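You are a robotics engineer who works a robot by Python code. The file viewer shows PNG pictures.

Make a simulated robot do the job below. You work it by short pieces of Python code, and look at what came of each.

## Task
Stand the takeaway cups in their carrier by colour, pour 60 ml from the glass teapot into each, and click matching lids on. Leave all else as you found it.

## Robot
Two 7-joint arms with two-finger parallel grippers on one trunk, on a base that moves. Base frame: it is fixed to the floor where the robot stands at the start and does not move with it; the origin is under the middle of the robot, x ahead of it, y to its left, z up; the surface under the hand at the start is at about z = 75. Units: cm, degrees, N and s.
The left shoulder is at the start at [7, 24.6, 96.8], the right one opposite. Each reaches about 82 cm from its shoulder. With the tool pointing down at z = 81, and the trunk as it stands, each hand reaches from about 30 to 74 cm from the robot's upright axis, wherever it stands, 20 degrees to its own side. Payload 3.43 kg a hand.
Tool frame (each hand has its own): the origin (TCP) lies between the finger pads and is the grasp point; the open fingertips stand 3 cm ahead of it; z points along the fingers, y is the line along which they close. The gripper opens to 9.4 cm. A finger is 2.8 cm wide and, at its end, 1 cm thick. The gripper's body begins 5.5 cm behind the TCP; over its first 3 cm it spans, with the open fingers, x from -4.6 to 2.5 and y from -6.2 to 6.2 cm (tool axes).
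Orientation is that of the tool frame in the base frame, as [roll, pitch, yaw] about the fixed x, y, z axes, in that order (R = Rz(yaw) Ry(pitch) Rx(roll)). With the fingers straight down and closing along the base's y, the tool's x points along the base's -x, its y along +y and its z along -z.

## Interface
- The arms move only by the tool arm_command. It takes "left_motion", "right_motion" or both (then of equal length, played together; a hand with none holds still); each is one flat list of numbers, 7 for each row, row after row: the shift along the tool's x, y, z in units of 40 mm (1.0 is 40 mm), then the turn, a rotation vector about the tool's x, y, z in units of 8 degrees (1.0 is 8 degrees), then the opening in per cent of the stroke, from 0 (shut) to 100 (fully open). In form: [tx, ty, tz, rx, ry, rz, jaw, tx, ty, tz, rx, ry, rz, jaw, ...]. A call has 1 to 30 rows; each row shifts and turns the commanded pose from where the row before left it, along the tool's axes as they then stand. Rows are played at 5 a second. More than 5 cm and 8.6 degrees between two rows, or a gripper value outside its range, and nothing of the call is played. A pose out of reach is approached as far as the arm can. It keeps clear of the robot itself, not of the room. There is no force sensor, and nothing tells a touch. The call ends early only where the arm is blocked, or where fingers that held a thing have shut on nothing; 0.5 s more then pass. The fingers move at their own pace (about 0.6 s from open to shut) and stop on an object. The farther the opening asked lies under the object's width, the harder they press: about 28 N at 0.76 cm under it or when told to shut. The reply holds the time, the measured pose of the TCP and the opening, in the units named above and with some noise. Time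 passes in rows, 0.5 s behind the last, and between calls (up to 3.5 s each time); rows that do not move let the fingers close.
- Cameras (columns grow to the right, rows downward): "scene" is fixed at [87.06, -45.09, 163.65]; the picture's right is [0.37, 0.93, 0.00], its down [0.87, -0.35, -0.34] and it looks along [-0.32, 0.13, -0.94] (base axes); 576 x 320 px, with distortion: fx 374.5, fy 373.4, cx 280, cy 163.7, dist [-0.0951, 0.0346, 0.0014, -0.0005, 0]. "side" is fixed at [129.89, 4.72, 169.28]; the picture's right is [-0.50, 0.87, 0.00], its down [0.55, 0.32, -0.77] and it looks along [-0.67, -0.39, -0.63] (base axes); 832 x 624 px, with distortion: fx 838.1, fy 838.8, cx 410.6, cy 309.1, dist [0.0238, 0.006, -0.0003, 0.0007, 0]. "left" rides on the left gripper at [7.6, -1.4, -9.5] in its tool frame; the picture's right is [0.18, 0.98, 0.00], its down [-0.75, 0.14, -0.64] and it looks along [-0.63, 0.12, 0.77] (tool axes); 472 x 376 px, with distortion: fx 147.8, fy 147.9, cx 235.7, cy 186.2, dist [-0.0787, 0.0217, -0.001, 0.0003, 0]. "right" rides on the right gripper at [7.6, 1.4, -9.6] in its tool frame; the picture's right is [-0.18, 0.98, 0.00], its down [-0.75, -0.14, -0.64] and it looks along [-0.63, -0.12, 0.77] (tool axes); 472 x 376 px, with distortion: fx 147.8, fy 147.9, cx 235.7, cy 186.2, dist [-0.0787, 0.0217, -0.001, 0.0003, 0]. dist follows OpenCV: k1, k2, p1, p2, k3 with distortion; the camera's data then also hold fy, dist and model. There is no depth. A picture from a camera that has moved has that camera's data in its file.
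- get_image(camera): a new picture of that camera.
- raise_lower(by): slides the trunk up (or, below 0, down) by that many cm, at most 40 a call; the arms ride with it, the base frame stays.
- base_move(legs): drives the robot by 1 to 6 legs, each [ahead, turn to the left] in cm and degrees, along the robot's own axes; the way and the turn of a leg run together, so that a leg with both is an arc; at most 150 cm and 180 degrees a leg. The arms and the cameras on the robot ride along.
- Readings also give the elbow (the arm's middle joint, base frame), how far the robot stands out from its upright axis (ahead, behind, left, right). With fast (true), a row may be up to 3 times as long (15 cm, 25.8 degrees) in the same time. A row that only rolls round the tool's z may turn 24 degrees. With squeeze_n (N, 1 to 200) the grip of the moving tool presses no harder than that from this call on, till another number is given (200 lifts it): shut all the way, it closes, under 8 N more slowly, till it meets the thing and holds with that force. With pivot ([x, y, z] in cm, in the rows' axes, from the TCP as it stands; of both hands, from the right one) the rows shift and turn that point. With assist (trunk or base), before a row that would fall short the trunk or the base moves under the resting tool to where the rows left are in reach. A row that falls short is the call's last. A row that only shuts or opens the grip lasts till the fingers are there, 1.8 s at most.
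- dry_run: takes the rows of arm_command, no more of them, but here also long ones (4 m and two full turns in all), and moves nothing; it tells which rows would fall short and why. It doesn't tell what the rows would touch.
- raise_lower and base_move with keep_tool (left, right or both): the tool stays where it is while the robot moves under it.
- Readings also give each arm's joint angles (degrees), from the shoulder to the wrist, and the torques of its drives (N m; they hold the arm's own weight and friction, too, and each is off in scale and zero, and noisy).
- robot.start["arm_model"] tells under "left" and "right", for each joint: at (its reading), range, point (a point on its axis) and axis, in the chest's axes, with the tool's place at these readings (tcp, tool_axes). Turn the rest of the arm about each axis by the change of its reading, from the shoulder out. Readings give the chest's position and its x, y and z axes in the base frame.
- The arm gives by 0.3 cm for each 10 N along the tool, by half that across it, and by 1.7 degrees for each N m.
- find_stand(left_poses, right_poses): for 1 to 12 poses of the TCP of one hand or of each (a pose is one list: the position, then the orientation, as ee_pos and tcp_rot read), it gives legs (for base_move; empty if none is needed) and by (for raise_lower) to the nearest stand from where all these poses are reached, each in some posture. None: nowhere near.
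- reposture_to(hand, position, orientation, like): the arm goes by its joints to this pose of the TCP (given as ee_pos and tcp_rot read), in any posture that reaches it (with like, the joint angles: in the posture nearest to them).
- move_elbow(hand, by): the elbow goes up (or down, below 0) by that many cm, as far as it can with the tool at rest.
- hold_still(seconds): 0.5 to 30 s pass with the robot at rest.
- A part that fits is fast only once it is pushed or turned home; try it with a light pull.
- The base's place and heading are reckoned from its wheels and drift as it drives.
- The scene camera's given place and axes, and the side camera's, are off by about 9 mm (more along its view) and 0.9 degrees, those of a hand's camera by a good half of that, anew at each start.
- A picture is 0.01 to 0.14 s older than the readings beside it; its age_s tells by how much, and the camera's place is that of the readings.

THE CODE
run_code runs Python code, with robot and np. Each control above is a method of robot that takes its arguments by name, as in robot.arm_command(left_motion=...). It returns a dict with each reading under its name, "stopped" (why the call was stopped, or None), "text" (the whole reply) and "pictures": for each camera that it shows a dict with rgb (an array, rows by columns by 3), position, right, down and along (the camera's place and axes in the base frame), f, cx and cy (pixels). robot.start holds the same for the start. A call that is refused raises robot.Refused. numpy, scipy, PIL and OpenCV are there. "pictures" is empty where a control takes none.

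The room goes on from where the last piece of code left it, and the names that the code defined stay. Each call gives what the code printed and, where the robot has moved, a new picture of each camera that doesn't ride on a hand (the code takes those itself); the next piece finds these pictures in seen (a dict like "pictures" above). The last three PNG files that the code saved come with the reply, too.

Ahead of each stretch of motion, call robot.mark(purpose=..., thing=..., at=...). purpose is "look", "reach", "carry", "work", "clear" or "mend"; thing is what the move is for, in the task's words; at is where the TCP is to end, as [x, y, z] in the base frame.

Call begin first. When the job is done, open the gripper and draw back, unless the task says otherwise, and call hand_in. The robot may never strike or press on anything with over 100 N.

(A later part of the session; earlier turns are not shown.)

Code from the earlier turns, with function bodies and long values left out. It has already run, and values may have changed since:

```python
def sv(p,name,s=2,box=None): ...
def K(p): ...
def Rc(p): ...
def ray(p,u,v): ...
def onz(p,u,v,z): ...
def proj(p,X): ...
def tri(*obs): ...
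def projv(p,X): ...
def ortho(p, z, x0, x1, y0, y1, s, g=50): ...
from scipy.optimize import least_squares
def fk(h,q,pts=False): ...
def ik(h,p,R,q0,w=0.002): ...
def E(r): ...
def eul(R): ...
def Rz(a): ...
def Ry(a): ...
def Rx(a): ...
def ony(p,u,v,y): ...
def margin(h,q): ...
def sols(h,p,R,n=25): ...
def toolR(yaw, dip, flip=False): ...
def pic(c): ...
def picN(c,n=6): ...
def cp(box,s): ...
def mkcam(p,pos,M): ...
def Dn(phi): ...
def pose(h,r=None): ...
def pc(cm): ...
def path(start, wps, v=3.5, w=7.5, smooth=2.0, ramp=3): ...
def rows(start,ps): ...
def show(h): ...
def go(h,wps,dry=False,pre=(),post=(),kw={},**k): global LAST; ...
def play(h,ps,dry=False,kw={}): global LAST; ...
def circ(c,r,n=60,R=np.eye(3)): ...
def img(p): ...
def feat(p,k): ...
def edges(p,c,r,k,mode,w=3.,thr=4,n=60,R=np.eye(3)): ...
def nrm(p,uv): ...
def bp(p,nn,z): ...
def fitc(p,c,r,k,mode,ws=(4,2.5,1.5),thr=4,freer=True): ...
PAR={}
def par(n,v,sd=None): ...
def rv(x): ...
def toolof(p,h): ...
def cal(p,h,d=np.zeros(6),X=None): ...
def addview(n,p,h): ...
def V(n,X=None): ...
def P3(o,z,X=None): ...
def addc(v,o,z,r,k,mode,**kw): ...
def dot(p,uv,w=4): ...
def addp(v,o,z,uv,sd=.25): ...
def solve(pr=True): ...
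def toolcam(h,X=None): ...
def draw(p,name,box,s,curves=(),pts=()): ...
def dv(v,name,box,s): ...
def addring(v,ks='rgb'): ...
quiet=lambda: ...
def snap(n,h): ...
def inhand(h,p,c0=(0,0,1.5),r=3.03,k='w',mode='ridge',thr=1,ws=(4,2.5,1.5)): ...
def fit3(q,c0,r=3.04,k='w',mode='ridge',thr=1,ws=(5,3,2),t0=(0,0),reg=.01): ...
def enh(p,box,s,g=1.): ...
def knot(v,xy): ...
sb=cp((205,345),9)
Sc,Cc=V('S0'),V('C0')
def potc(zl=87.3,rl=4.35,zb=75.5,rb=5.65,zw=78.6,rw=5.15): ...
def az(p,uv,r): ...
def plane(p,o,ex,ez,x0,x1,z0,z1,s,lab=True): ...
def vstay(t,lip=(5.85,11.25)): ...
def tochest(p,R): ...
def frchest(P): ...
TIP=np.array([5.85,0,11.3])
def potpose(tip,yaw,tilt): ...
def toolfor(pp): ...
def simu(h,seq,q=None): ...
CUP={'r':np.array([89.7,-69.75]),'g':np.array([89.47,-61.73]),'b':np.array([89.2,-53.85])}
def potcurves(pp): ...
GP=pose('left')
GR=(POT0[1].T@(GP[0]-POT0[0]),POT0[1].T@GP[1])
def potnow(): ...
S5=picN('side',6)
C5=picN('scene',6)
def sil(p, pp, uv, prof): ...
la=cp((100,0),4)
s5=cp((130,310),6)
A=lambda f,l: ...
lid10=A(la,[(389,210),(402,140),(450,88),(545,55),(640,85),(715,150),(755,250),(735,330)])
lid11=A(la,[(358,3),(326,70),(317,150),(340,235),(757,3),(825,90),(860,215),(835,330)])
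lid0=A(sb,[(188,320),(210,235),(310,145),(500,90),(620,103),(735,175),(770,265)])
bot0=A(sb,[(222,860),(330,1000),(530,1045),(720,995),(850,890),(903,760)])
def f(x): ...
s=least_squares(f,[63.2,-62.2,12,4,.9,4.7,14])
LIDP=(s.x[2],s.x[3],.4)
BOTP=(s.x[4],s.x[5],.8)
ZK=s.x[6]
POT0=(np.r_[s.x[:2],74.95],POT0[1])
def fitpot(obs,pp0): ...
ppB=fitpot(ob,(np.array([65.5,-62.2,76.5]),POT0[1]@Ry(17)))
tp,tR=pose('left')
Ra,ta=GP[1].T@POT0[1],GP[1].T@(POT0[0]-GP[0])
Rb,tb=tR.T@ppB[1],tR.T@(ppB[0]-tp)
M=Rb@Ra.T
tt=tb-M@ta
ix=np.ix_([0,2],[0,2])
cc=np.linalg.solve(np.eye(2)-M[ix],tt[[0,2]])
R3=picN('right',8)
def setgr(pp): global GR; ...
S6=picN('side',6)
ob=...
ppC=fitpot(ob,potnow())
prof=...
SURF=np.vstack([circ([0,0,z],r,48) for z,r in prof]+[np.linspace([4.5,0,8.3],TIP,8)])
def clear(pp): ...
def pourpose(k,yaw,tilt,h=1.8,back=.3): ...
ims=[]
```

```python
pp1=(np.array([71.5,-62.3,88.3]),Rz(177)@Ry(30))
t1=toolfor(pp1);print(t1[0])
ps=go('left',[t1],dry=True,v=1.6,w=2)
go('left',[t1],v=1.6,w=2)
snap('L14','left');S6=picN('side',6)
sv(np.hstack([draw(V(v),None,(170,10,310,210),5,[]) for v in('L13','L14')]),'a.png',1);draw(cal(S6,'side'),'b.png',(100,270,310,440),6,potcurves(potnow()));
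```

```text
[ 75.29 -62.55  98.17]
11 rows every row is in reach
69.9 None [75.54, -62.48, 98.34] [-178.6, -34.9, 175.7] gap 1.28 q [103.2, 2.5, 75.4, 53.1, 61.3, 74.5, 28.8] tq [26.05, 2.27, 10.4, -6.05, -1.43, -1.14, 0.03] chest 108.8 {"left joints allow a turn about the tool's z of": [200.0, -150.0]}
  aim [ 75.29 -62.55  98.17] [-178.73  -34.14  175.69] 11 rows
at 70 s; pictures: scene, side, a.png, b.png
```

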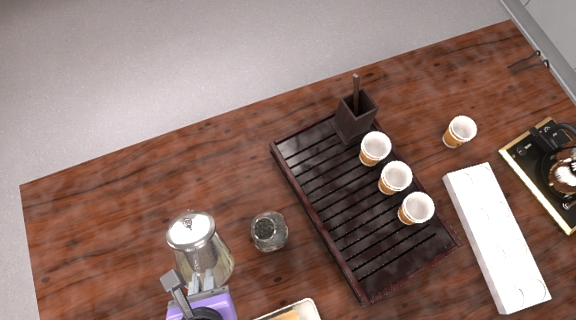

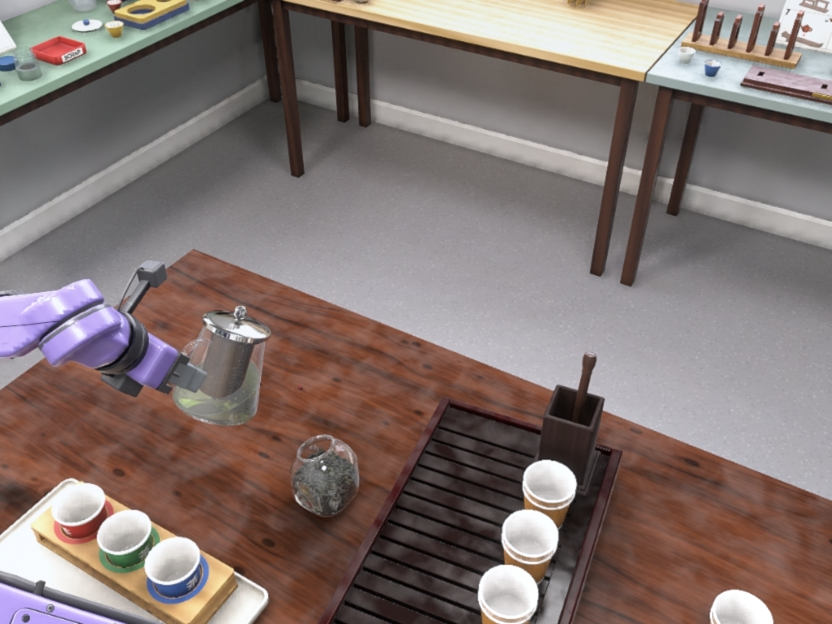

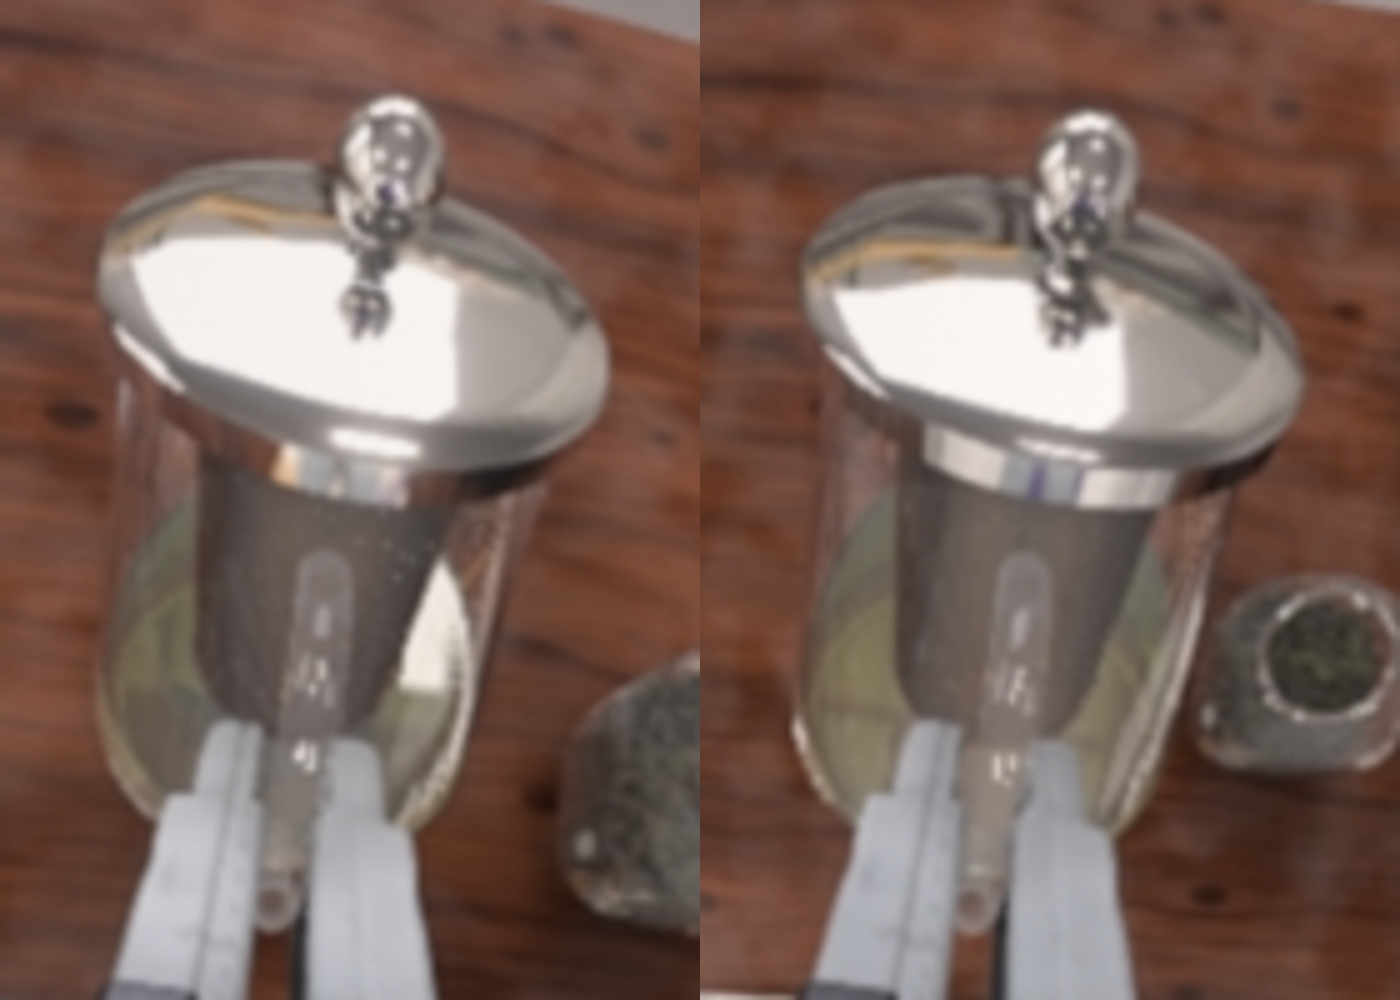

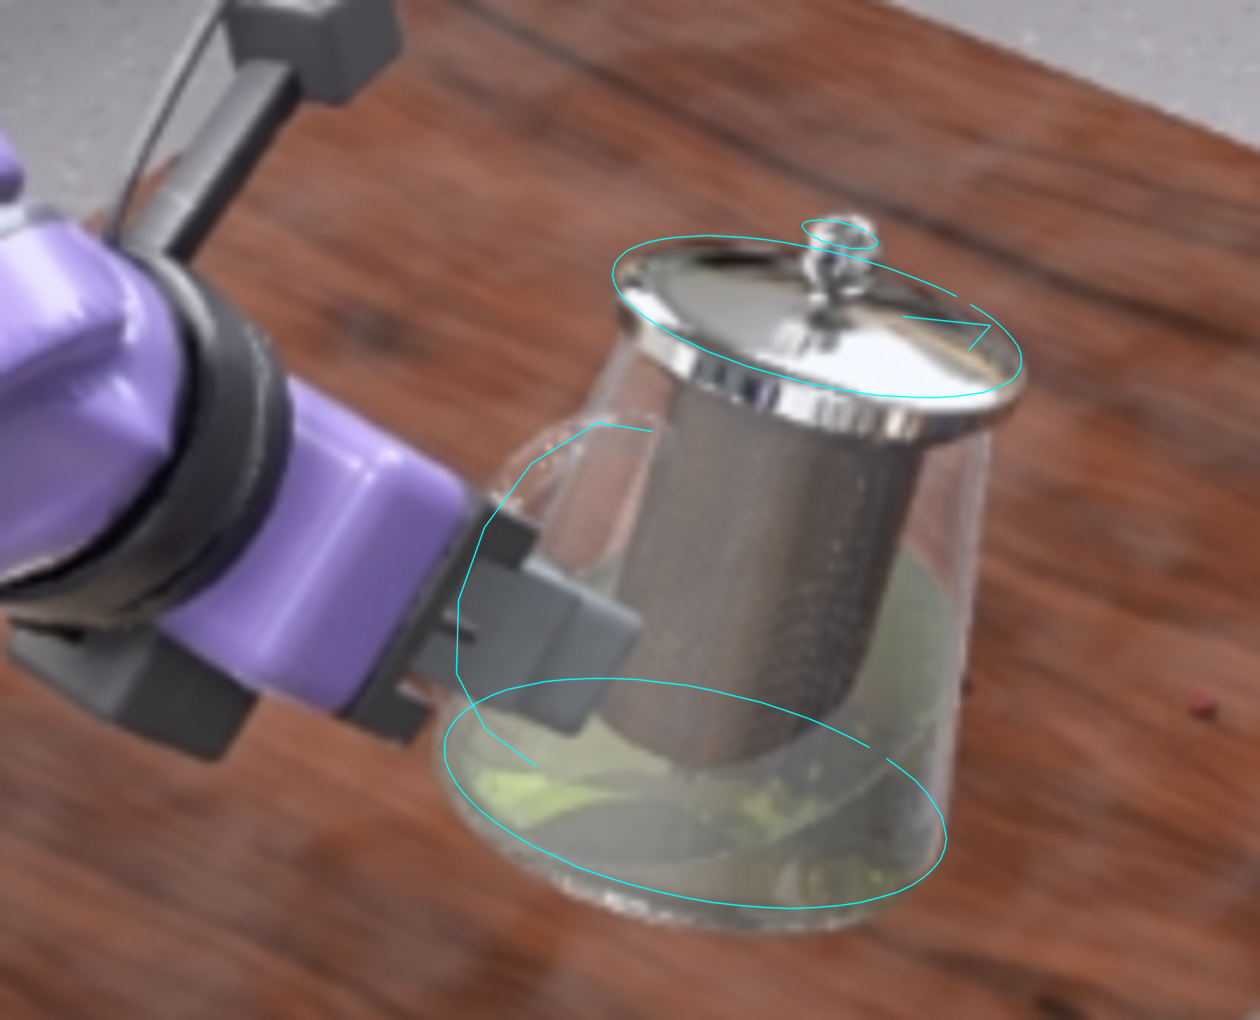

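```python
def stretch(p,box,s,curves,lo=None,hi=None):
    q=dict(p);I=img(p);B=I[box[1]:box[3],box[0]:box[2]];lo=lo or np.percentile(B,5);hi=hi or np.percentile(B,70);q['rgb']=(np.clip((I-lo)/(hi-lo),0,1)*255).astype(np.uint8)
    return draw(q,None,box,s,[],[proj(p,c) for c in curves])
zc,zi=PAR['zcup'][0],PAR['zin'][0];print(zc,zi,PAR['rrim'])
ims=[stretch(V('L8'),(130,40,200,120),7,[circ([*PAR['gin'],zi-5.7],2.2,24)],110,200),stretch(V('L6'),(205,0,275,80),7,[circ([*PAR['bcup'],zc-5.7],2.2,24)],90,190),stretch(V('L4'),(232,0,302,80),7,[circ([*PAR['bcup'],zc-5.7],2.2,24)],120,220)]
sv(np.hstack(ims),'a.png',1)
def cone(c,z): return [circ([*c,z-dd],np.interp(dd,[0,6.1],[3.0,2.25])) for dd in (1.5,3,4.5,6.1)]
sv(np.hstack([draw(V('L3'),None,(70,90,160,180),8,cone(PAR['bcup'],zc)),draw(V('L5'),None,(280,100,370,190),8,cone(PAR['gcup'],zc))]),'b.png',1)
draw(V('L5'),'c.png',(225,0,365,80),9,[],[proj(V('L5'),circ([*PAR['bcup'],zc],r)) for r in(2.92,3.18)]+[proj(V('L5'),circ([*PAR['bcup'],zc-5.7],2.2))]);
```

```text
81.54404848420003 82.59778501632823 [3.07]
at 70 s; pictures: a.png, b.png, c.png
```

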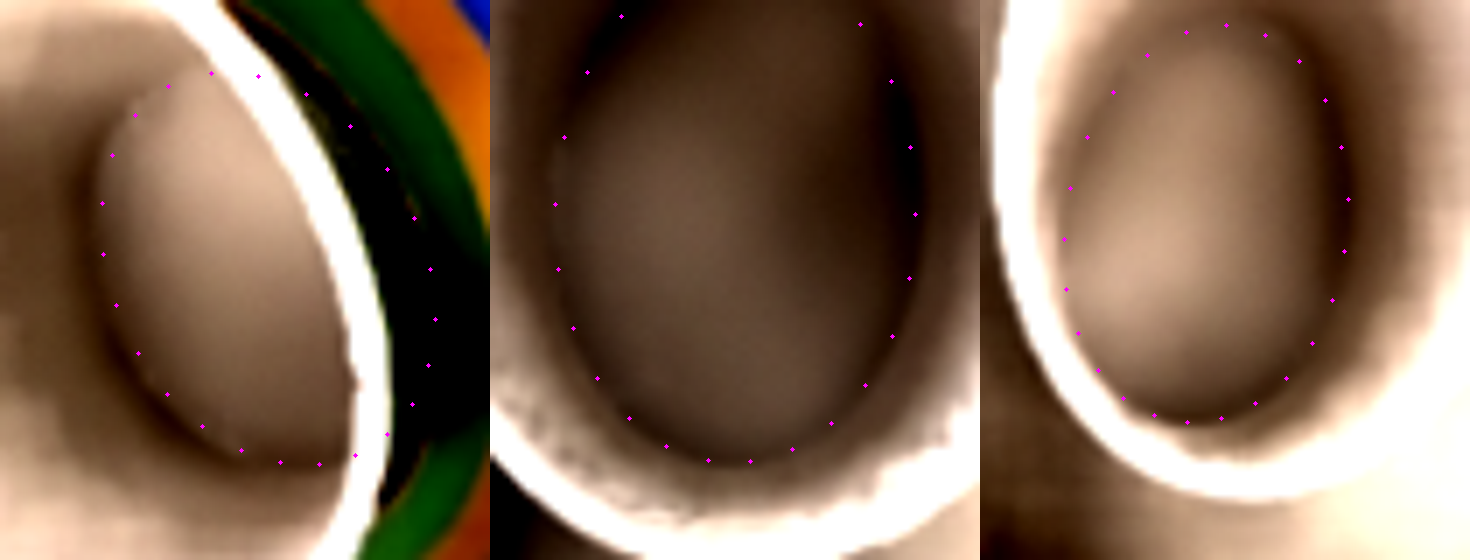

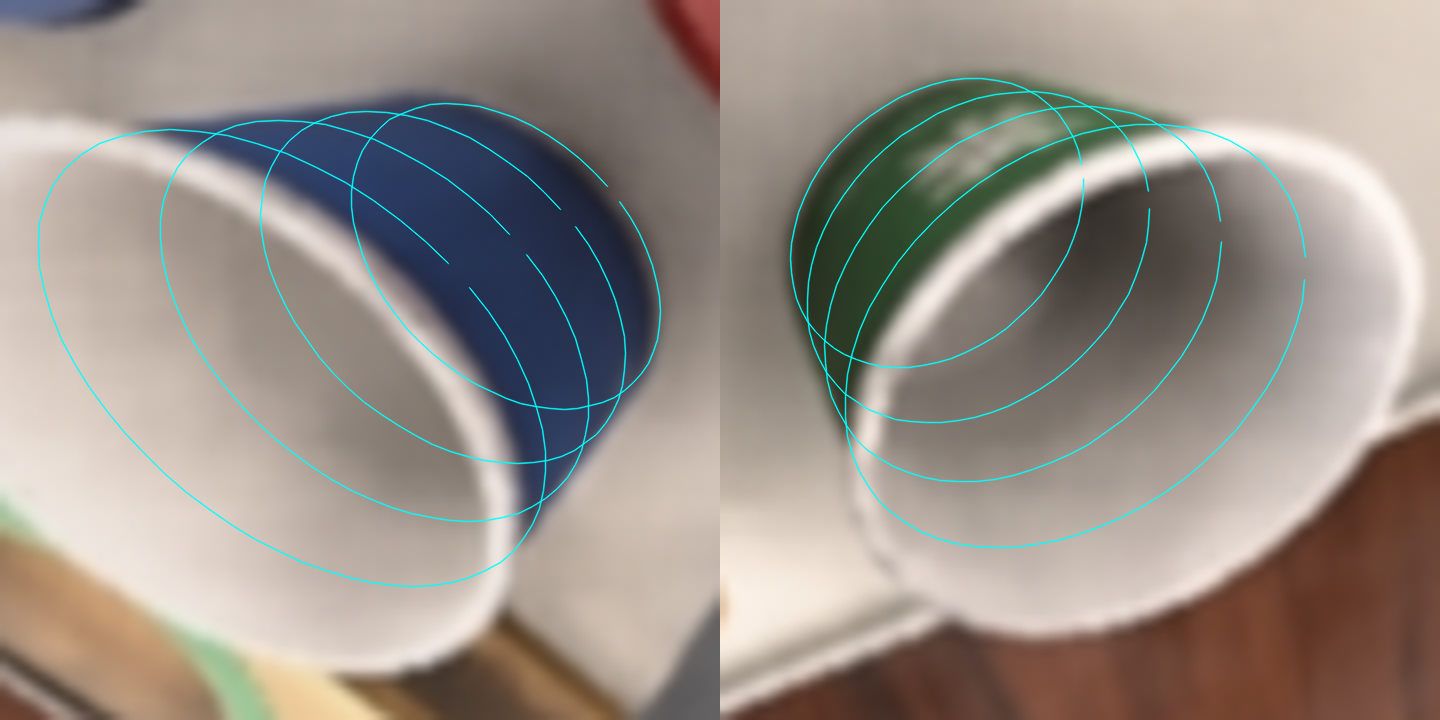

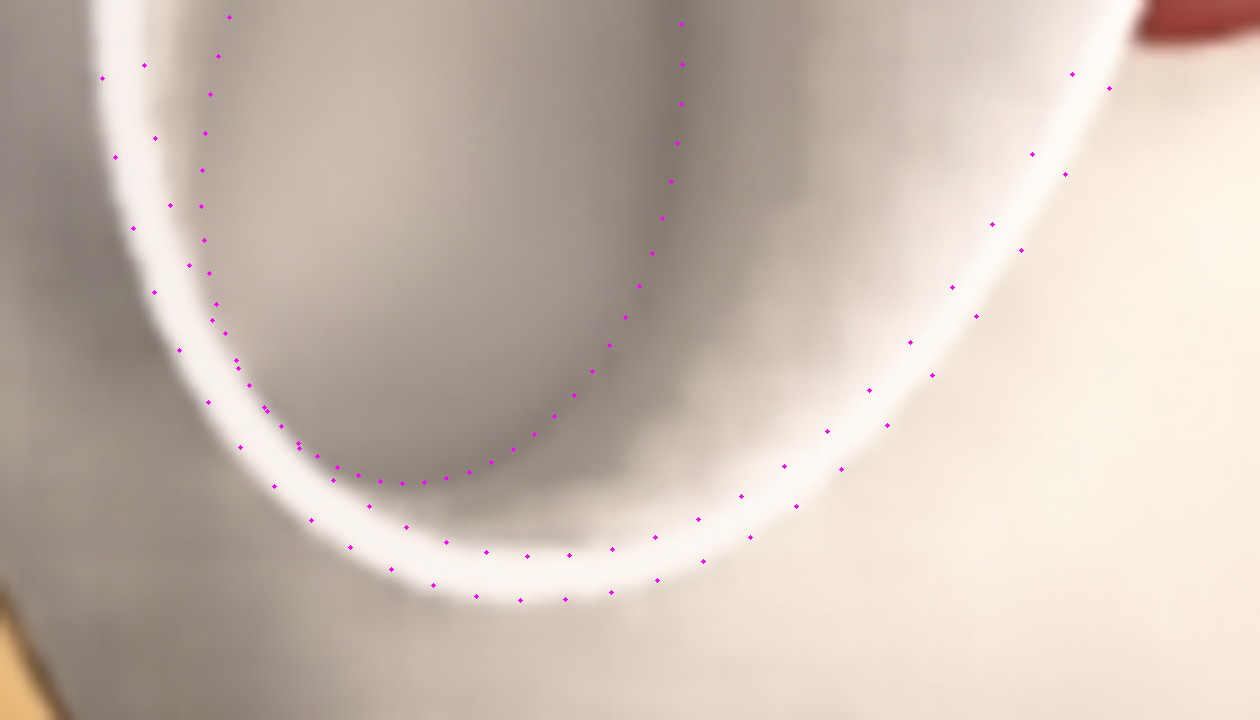

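```python
ZF=zi-5.65
rad=lambda z:2.25+(z-ZF)*.67/5.65
vol=lambda z:np.pi*(z-ZF)*(2.25**2+2.25*rad(z)+rad(z)**2)/3
lb=cp((170,10),5);s6=cp((100,270),6)
ob=[(V('L14'),'lid',A(lb,[(102,275),(130,215),(200,180),(270,177),(500,240),(570,305),(604,385)])),(V('L14'),'knob',lb(387,173)),(Sc,'knob',s6(842,247)),(Sc,'lid',A(s6,[(612,285),(640,252),(710,240),(930,290),(1000,335),(1027,380)])),(Sc,'bot',A(s6,[(436,765),(520,858),(660,919),(800,932),(915,895)]))]
ppD=fitpot(ob,potnow());setgr(ppD)
YAW=158
W=[toolfor((np.array([88,-60,89.]),Rz(166)@Ry(35))),toolfor(pourpose('b',YAW,38,10.5,1.0)),toolfor(pourpose('b',YAW,44,4.0))]
ps=go('left',W,dry=True,v=2.2,w=3,ramp=5,smooth=2.5)
def potof(p,R): Rp=R@GR[1].T;return p-Rp@GR[0],Rp
print([min(clear(potof(p,R)).values()) for p,R,_ in ps])
assert min(min(clear(potof(p,R)).values()) for p,R,_ in ps)>1.8
robot.mark(purpose='carry',thing='glass teapot',at=list(W[-1][0]))
go('left',W,v=2.2,w=3,ramp=5,smooth=2.5)
snap('L15','left');S7=picN('side',6);R4=picN('right',6)
sv(np.hstack([draw(V(v),None,(170,10,310,210),5,[]) for v in('L14','L15')]),'a.png',1);draw(cal(S7,'side'),'b.png',(0,440,230,624),6,potcurves(potnow()))
draw(cal(R4,'right'),'c.png',(340,120,472,280),7,potcurves(potnow()));
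```

```text
pot [ 71.66 -62.49  88.2 ] [  1.12  29.91 177.16] sd 0.051 lowest 85.9632056412702 tip [ 60.98 -61.74  95.08]
tcp in pot [-8.41 -0.07  6.86] dip 25.2 tips [-5.1  -0.07  6.85] [-6.29 -0.06  4.32]
21 rows every row is in reach
[13.0, 12.5, 11.7, 10.7, 9.7, 8.6, 7.3, 6.1, 5.0, 4.2, 3.4, 3.1, 2.9, 2.8, 3.0, 3.1, 3.0, 2.6, 2.2, 1.8, 1.7]
Traceback (most recent call last):
  File "code36", line 13, in <module>
    assert min(min(clear(potof(p,R)).values()) for p,R,_ in ps)>1.8
           ^^^^^^^^^^^^^^^^^^^^^^^^^^^^^^^^^^^^^^^^^^^^^^^^^^^^^^^^
AssertionError
at 70 s; pictures: scene, side
```

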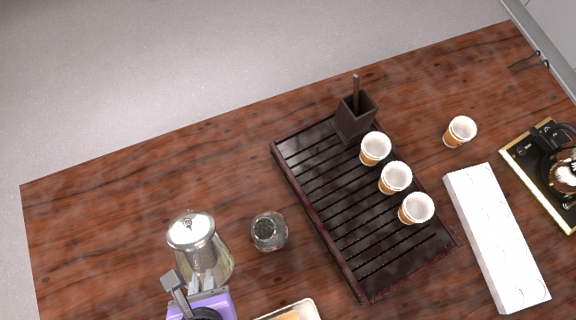

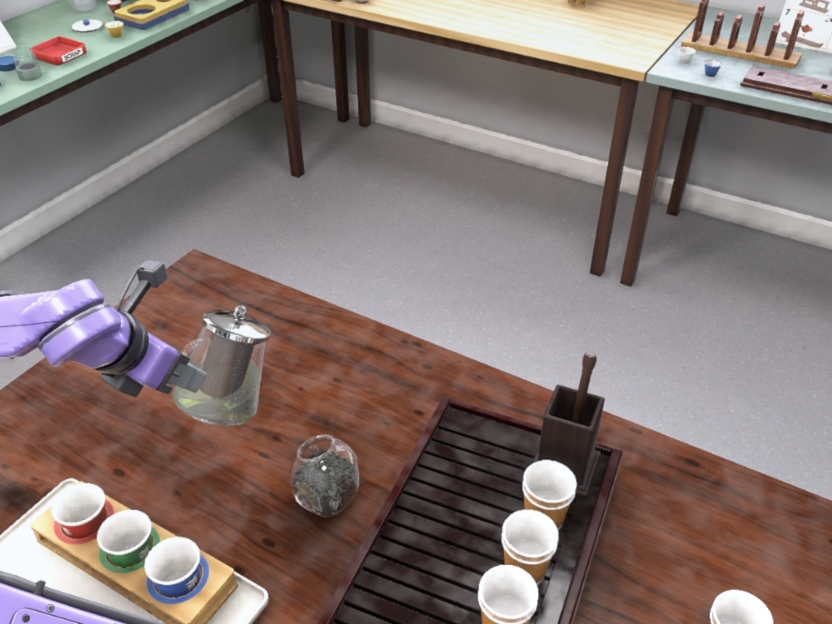

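```python
W[-1]=toolfor(pourpose('b',YAW,44,4.5))
robot.mark(purpose='carry',thing='glass teapot',at=list(W[-1][0]))
go('left',W,v=2.2,w=3,ramp=5,smooth=2.5)
snap('L15','left');S7=picN('side',6);R4=picN('right',6)
sv(np.hstack([draw(V(v),None,(170,10,310,210),5,[]) for v in('L14','L15')]),'a.png',1);draw(cal(S7,'side'),'b.png',(0,440,230,624),6,potcurves(potnow()))
draw(cal(R4,'right'),'c.png',(340,120,472,280),7,potcurves(potnow()));print(potnow()[0]+potnow()[1]@TIP,eul(potnow()[1]))
```

```text
74.5 None [101.86, -59.13, 94.06] [-179.8, -20.8, 157.9] gap 1.25 q [109.2, 21.0, 77.7, 111.8, 61.2, 83.3, 44.5] tq [17.97, 3.99, 13.28, -4.08, -1.36, -0.63, 0.12] chest 108.91 {"left joints allow a turn about the tool's z of": [220.0, -200.0]}
  aim [101.88 -58.9   93.92] [-179.84  -20.82  157.8 ] 20 rows
[ 89.45 -54.22  87.34] [  0.06  44.02 158.15]
at 74 s; pictures: scene, side, a.png, b.png, c.png
```

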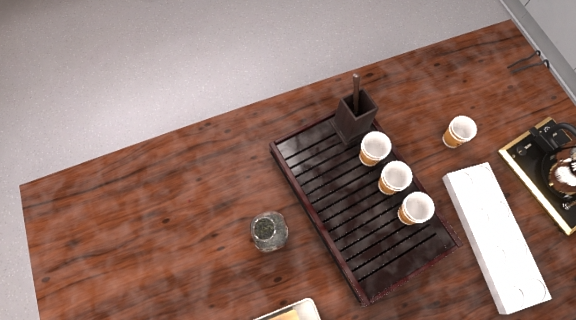

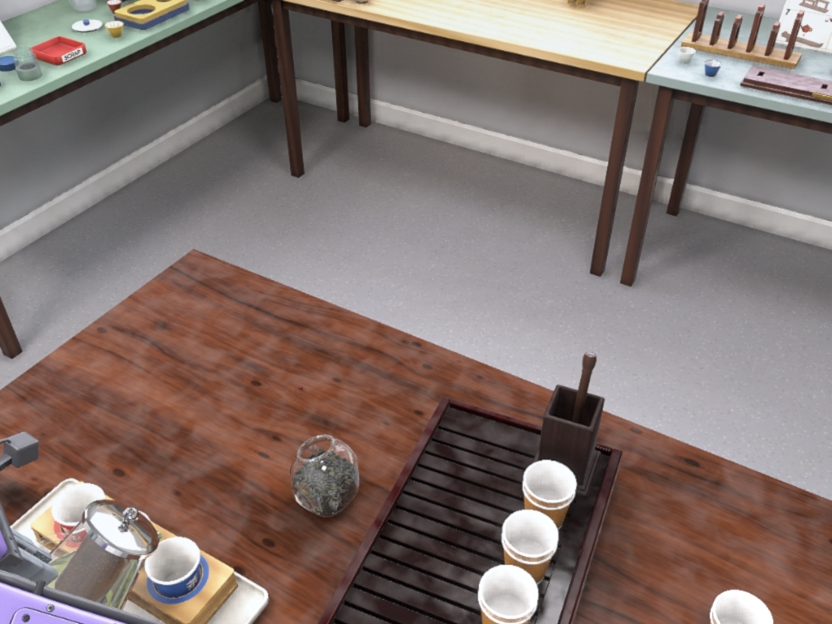

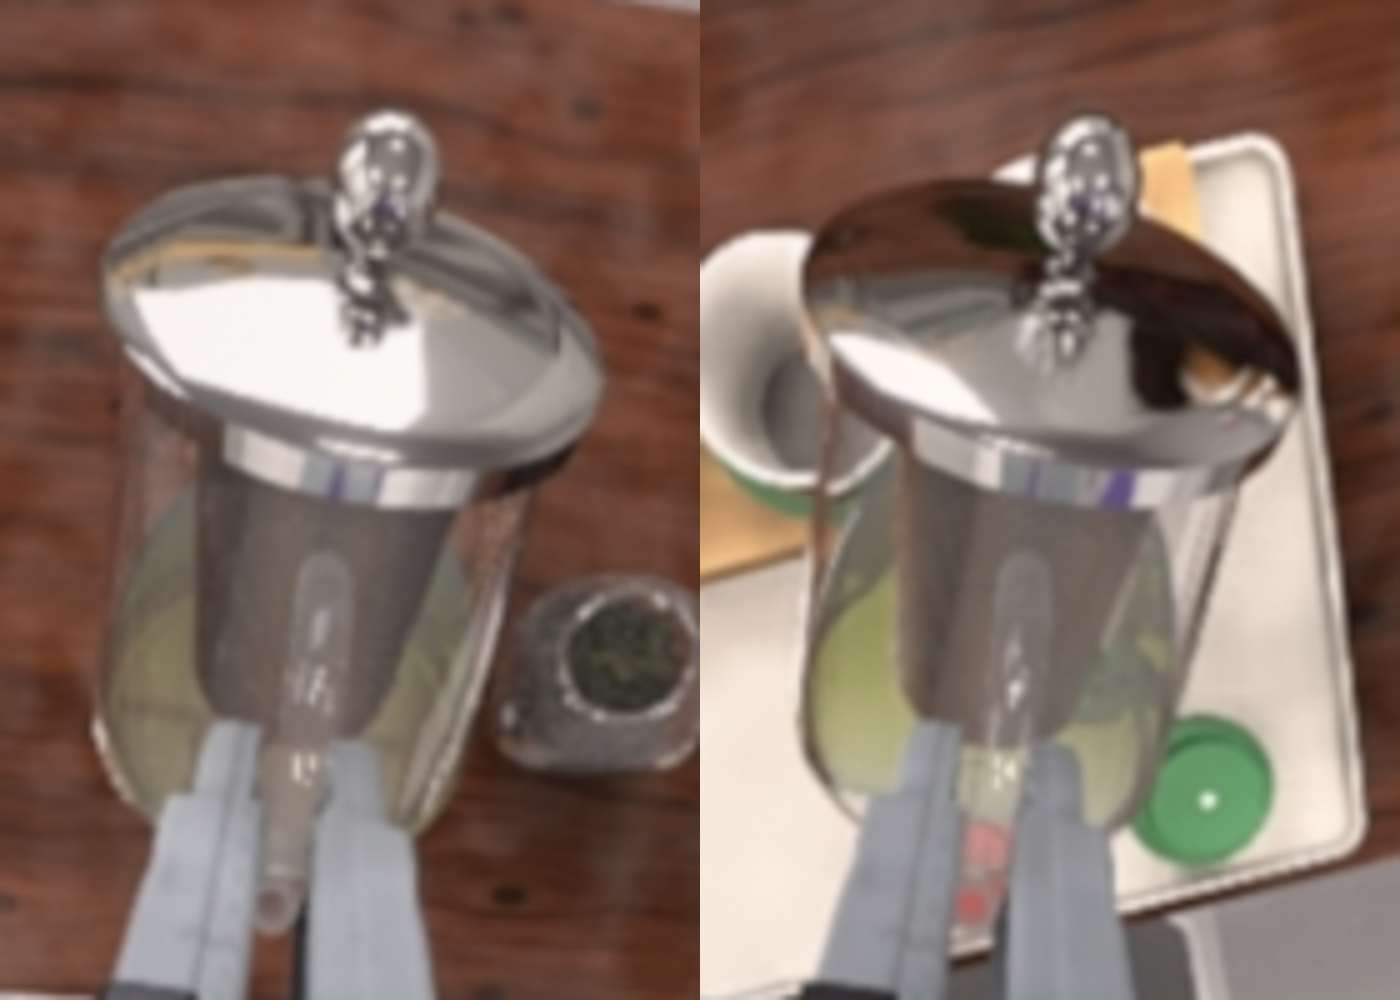

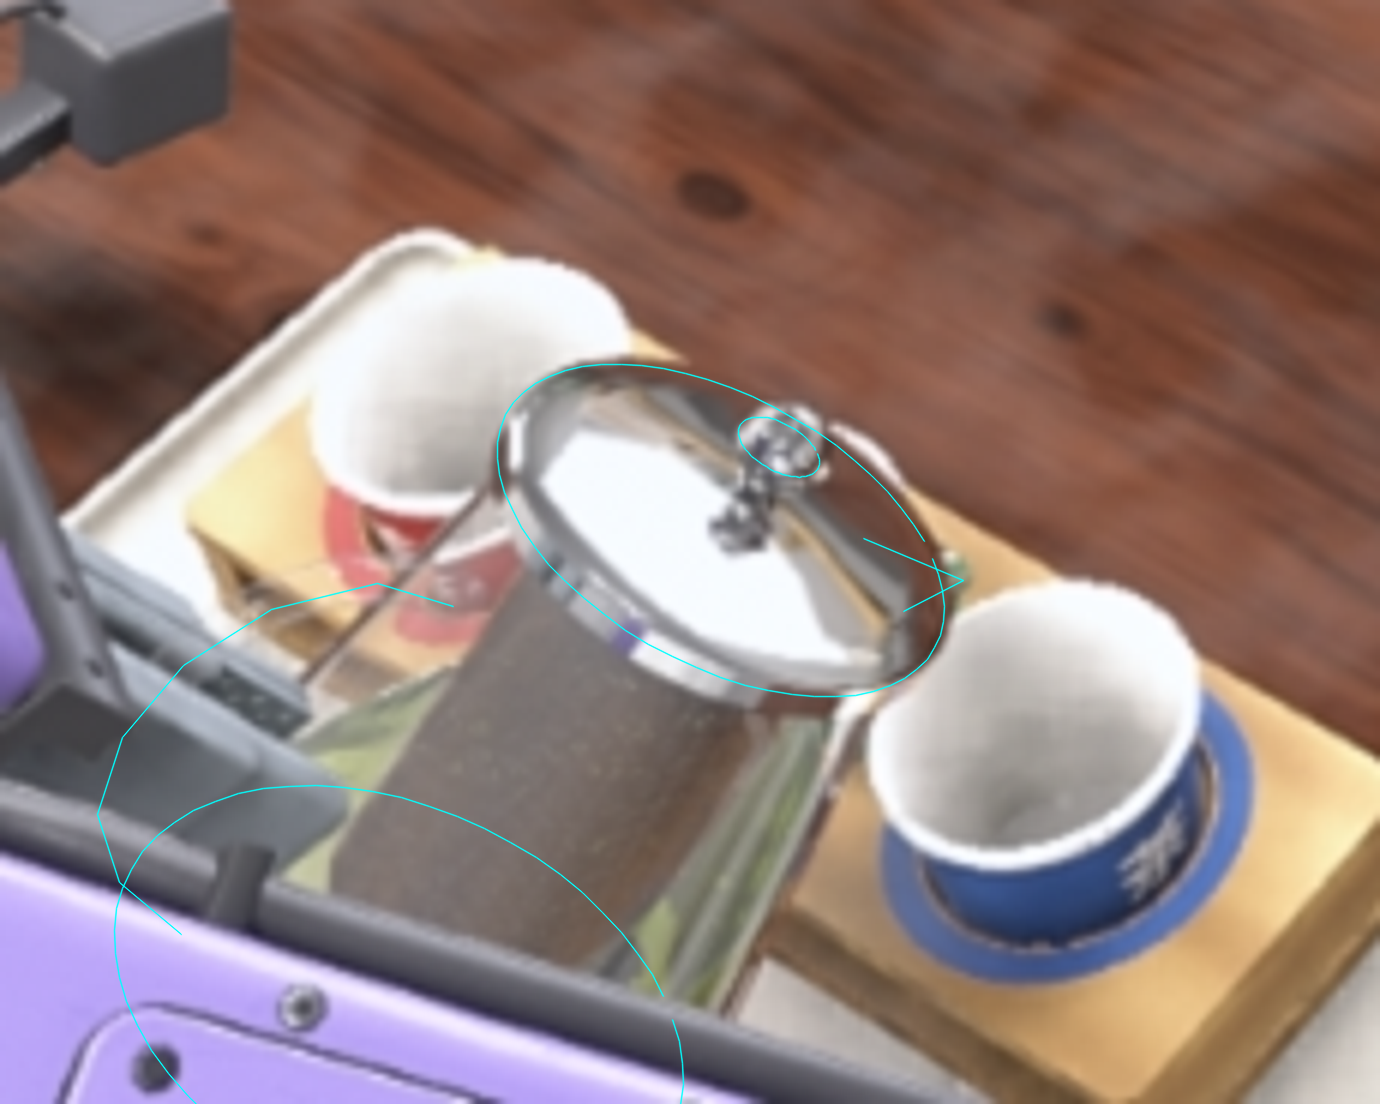

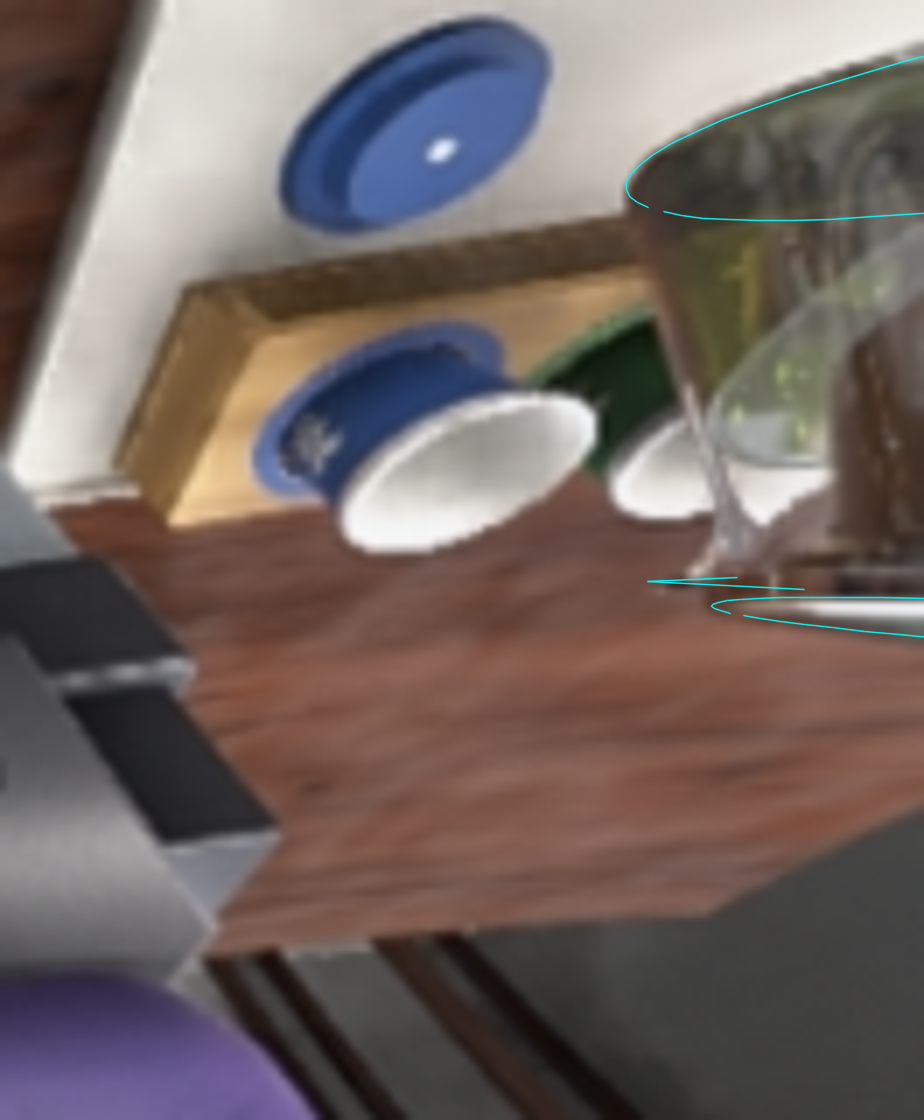

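```python
print([(t,round(vstay(t,(4.05,9.7)))) for t in range(50,80,3)])
def state():
    pp=potnow();print('tip',pp[0]+pp[1]@TIP,'rot',eul(pp[1]),clear(pp));return eul(pp[1])[1]
def zof(v):
    z=np.linspace(ZF,zi,200);return float(np.interp(v,vol(z),z))
def look(k,n=3):
    global Sx,Rx_,Lx
    Sx=cal(picN('side',n),'side');Rx_=cal(picN('right',n),'right');Lx=cal(pic('left'),'left')
    u,v=proj(Sx,[*CUP[k],82])[0].round().astype(int);box=(u-45,v-45,u+40,v+35)
    a_=draw(Sx,None,box,8);b_=draw(Sx,None,box,8,[],[proj(Sx,circ([*CUP[k],zof(m)],rad(zof(m)),48)[20:42]) for m in(20,40,60)])
    sv(np.hstack([a_,b_]),'a.png',1)
    sv(np.hstack([draw(Rx_,None,(372,130,472,230),8),draw(Lx,None,(150,0,330,200),4)]),'b.png',1)
t=toolfor(pourpose('b',YAW,55,2.3,.1))
robot.mark(purpose='work',thing='glass teapot: 60 ml into the blue cup',at=list(t[0]))
go('left',[t],v=1,w=1.5);state();look('b')
```

```text
[(50, 344), (53, 310), (56, 277), (59, 246), (62, 217), (65, 190), (68, 164), (71, 140), (74, 118), (77, 97)]
77.2 None [100.22, -58.32, 94.0] [179.9, -9.9, 157.6] gap 1.25 q [108.3, 15.0, 78.1, 98.3, 71.9, 89.8, 30.8] tq [18.92, 3.18, 13.51, -5.18, -0.55, -0.33, 0.07] chest 108.91 {"left joints allow a turn about the tool's z of": [200.0, -200.0]}
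  aim [100.27 -58.25  94.14] [-179.88   -9.82  157.81] 11 rows
tip [ 89.26 -53.87  84.88] rot [ -0.38  54.92 157.44] {'cups': 1.2, 'lids': 2.2, 'carrier': 2.3}
at 77 s; pictures: scene, side, a.png, b.png
```

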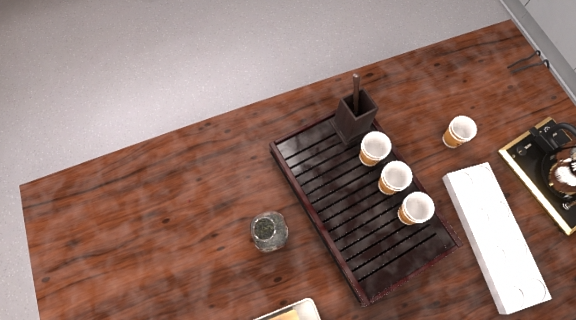

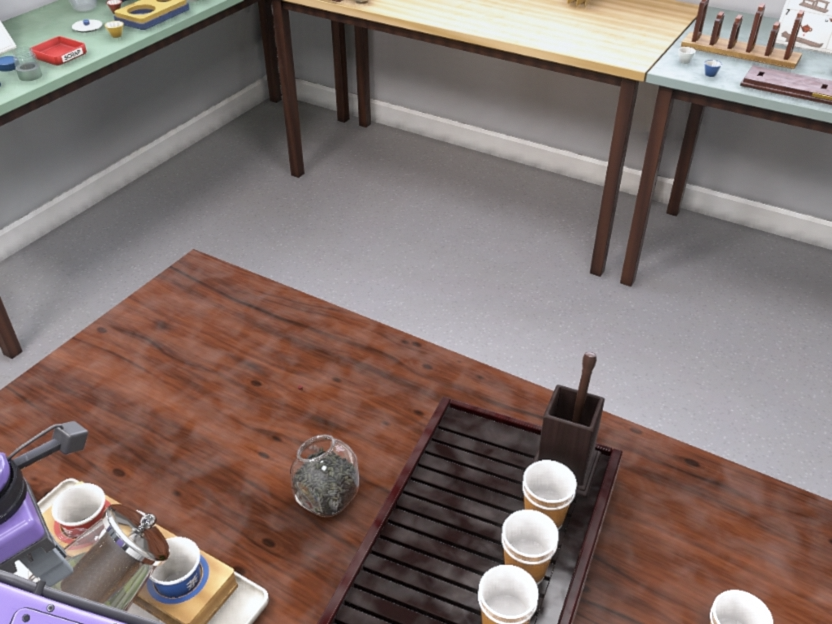

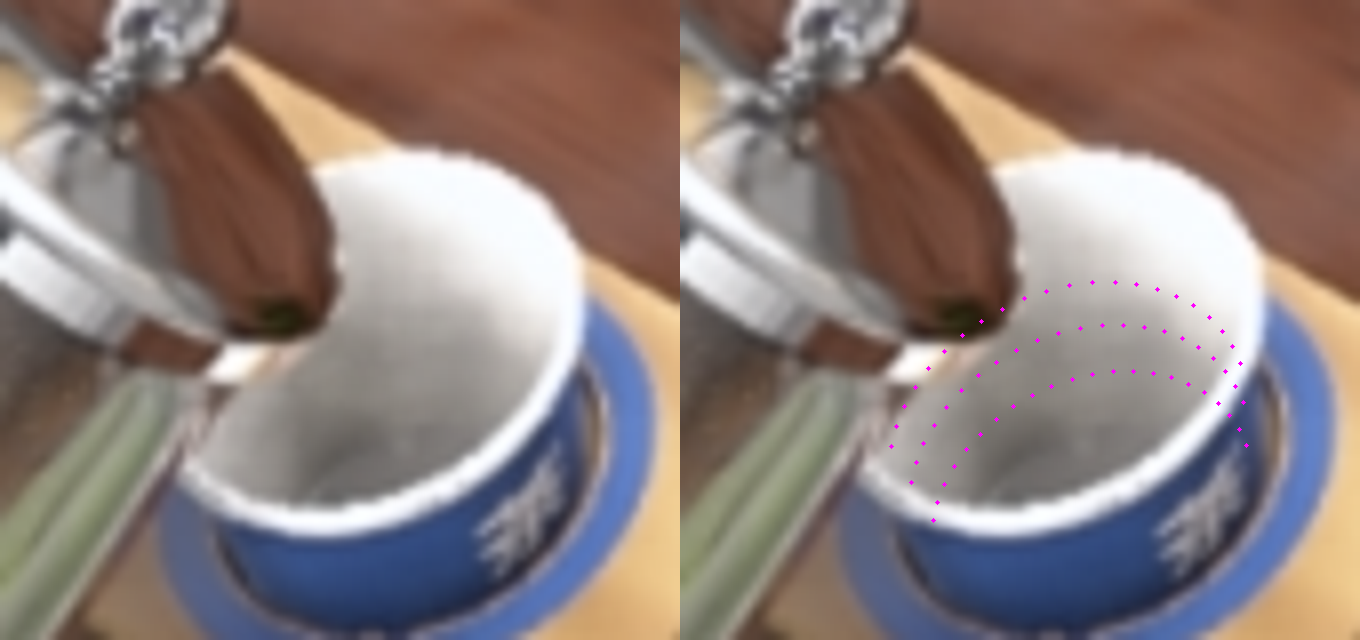

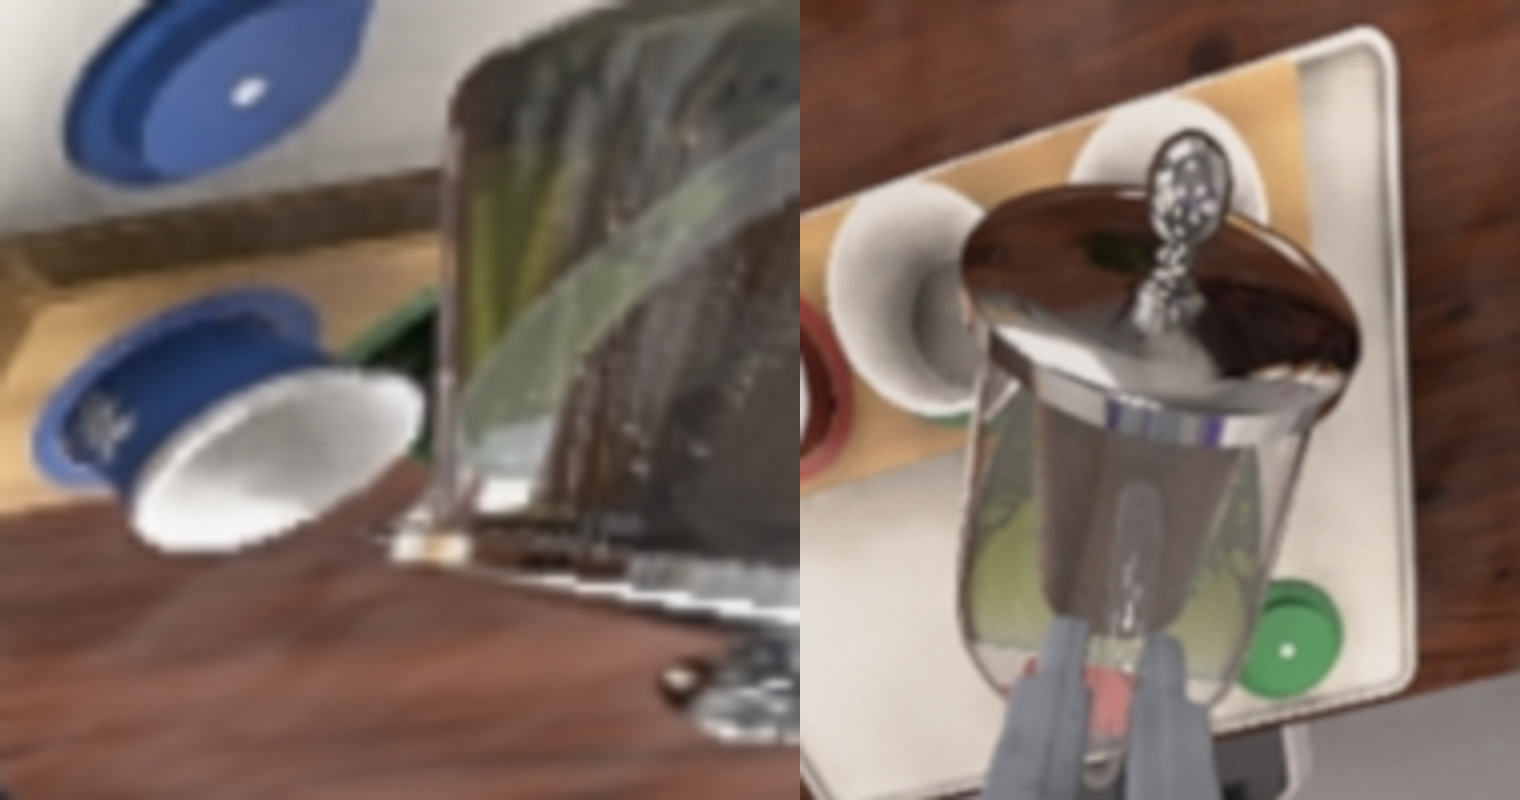

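```python
def tilt(dt,dp=(0,0,0),w=1.0,hold=0,ramp=2):
    pp=potnow();tip=pp[0]+pp[1]@TIP+dp;R=rv(Rz(YAW)[:,1]*dt)@pp[1]
    go('left',[toolfor((tip-R@TIP,R))],v=1.5,w=w,ramp=ramp,post=[0]*hold);return state()
EMP={'b':Sx}
tilt(5,(-.1,0,-.1));look('b')
```

```text
79.0 None [99.31, -57.91, 94.83] [-180.0, -4.8, 157.4] gap 1.25 q [108.9, 11.8, 78.0, 91.2, 76.2, 94.7, 23.7] tq [18.92, 3.85, 12.64, -5.34, -0.27, -0.12, 0.08] chest 108.91 {"left joints allow a turn about the tool's z of": [190.0, -150.0]}
  aim [ 99.34 -58.01  94.9 ] [179.87  -4.9  157.6 ] 7 rows
tip [ 89.15 -53.77  84.69] rot [ -0.21  60.02 157.4 ] {'cups': 1.3, 'lids': 2.8, 'carrier': 2.8}
at 82 s; pictures: scene, side, a.png, b.png
```

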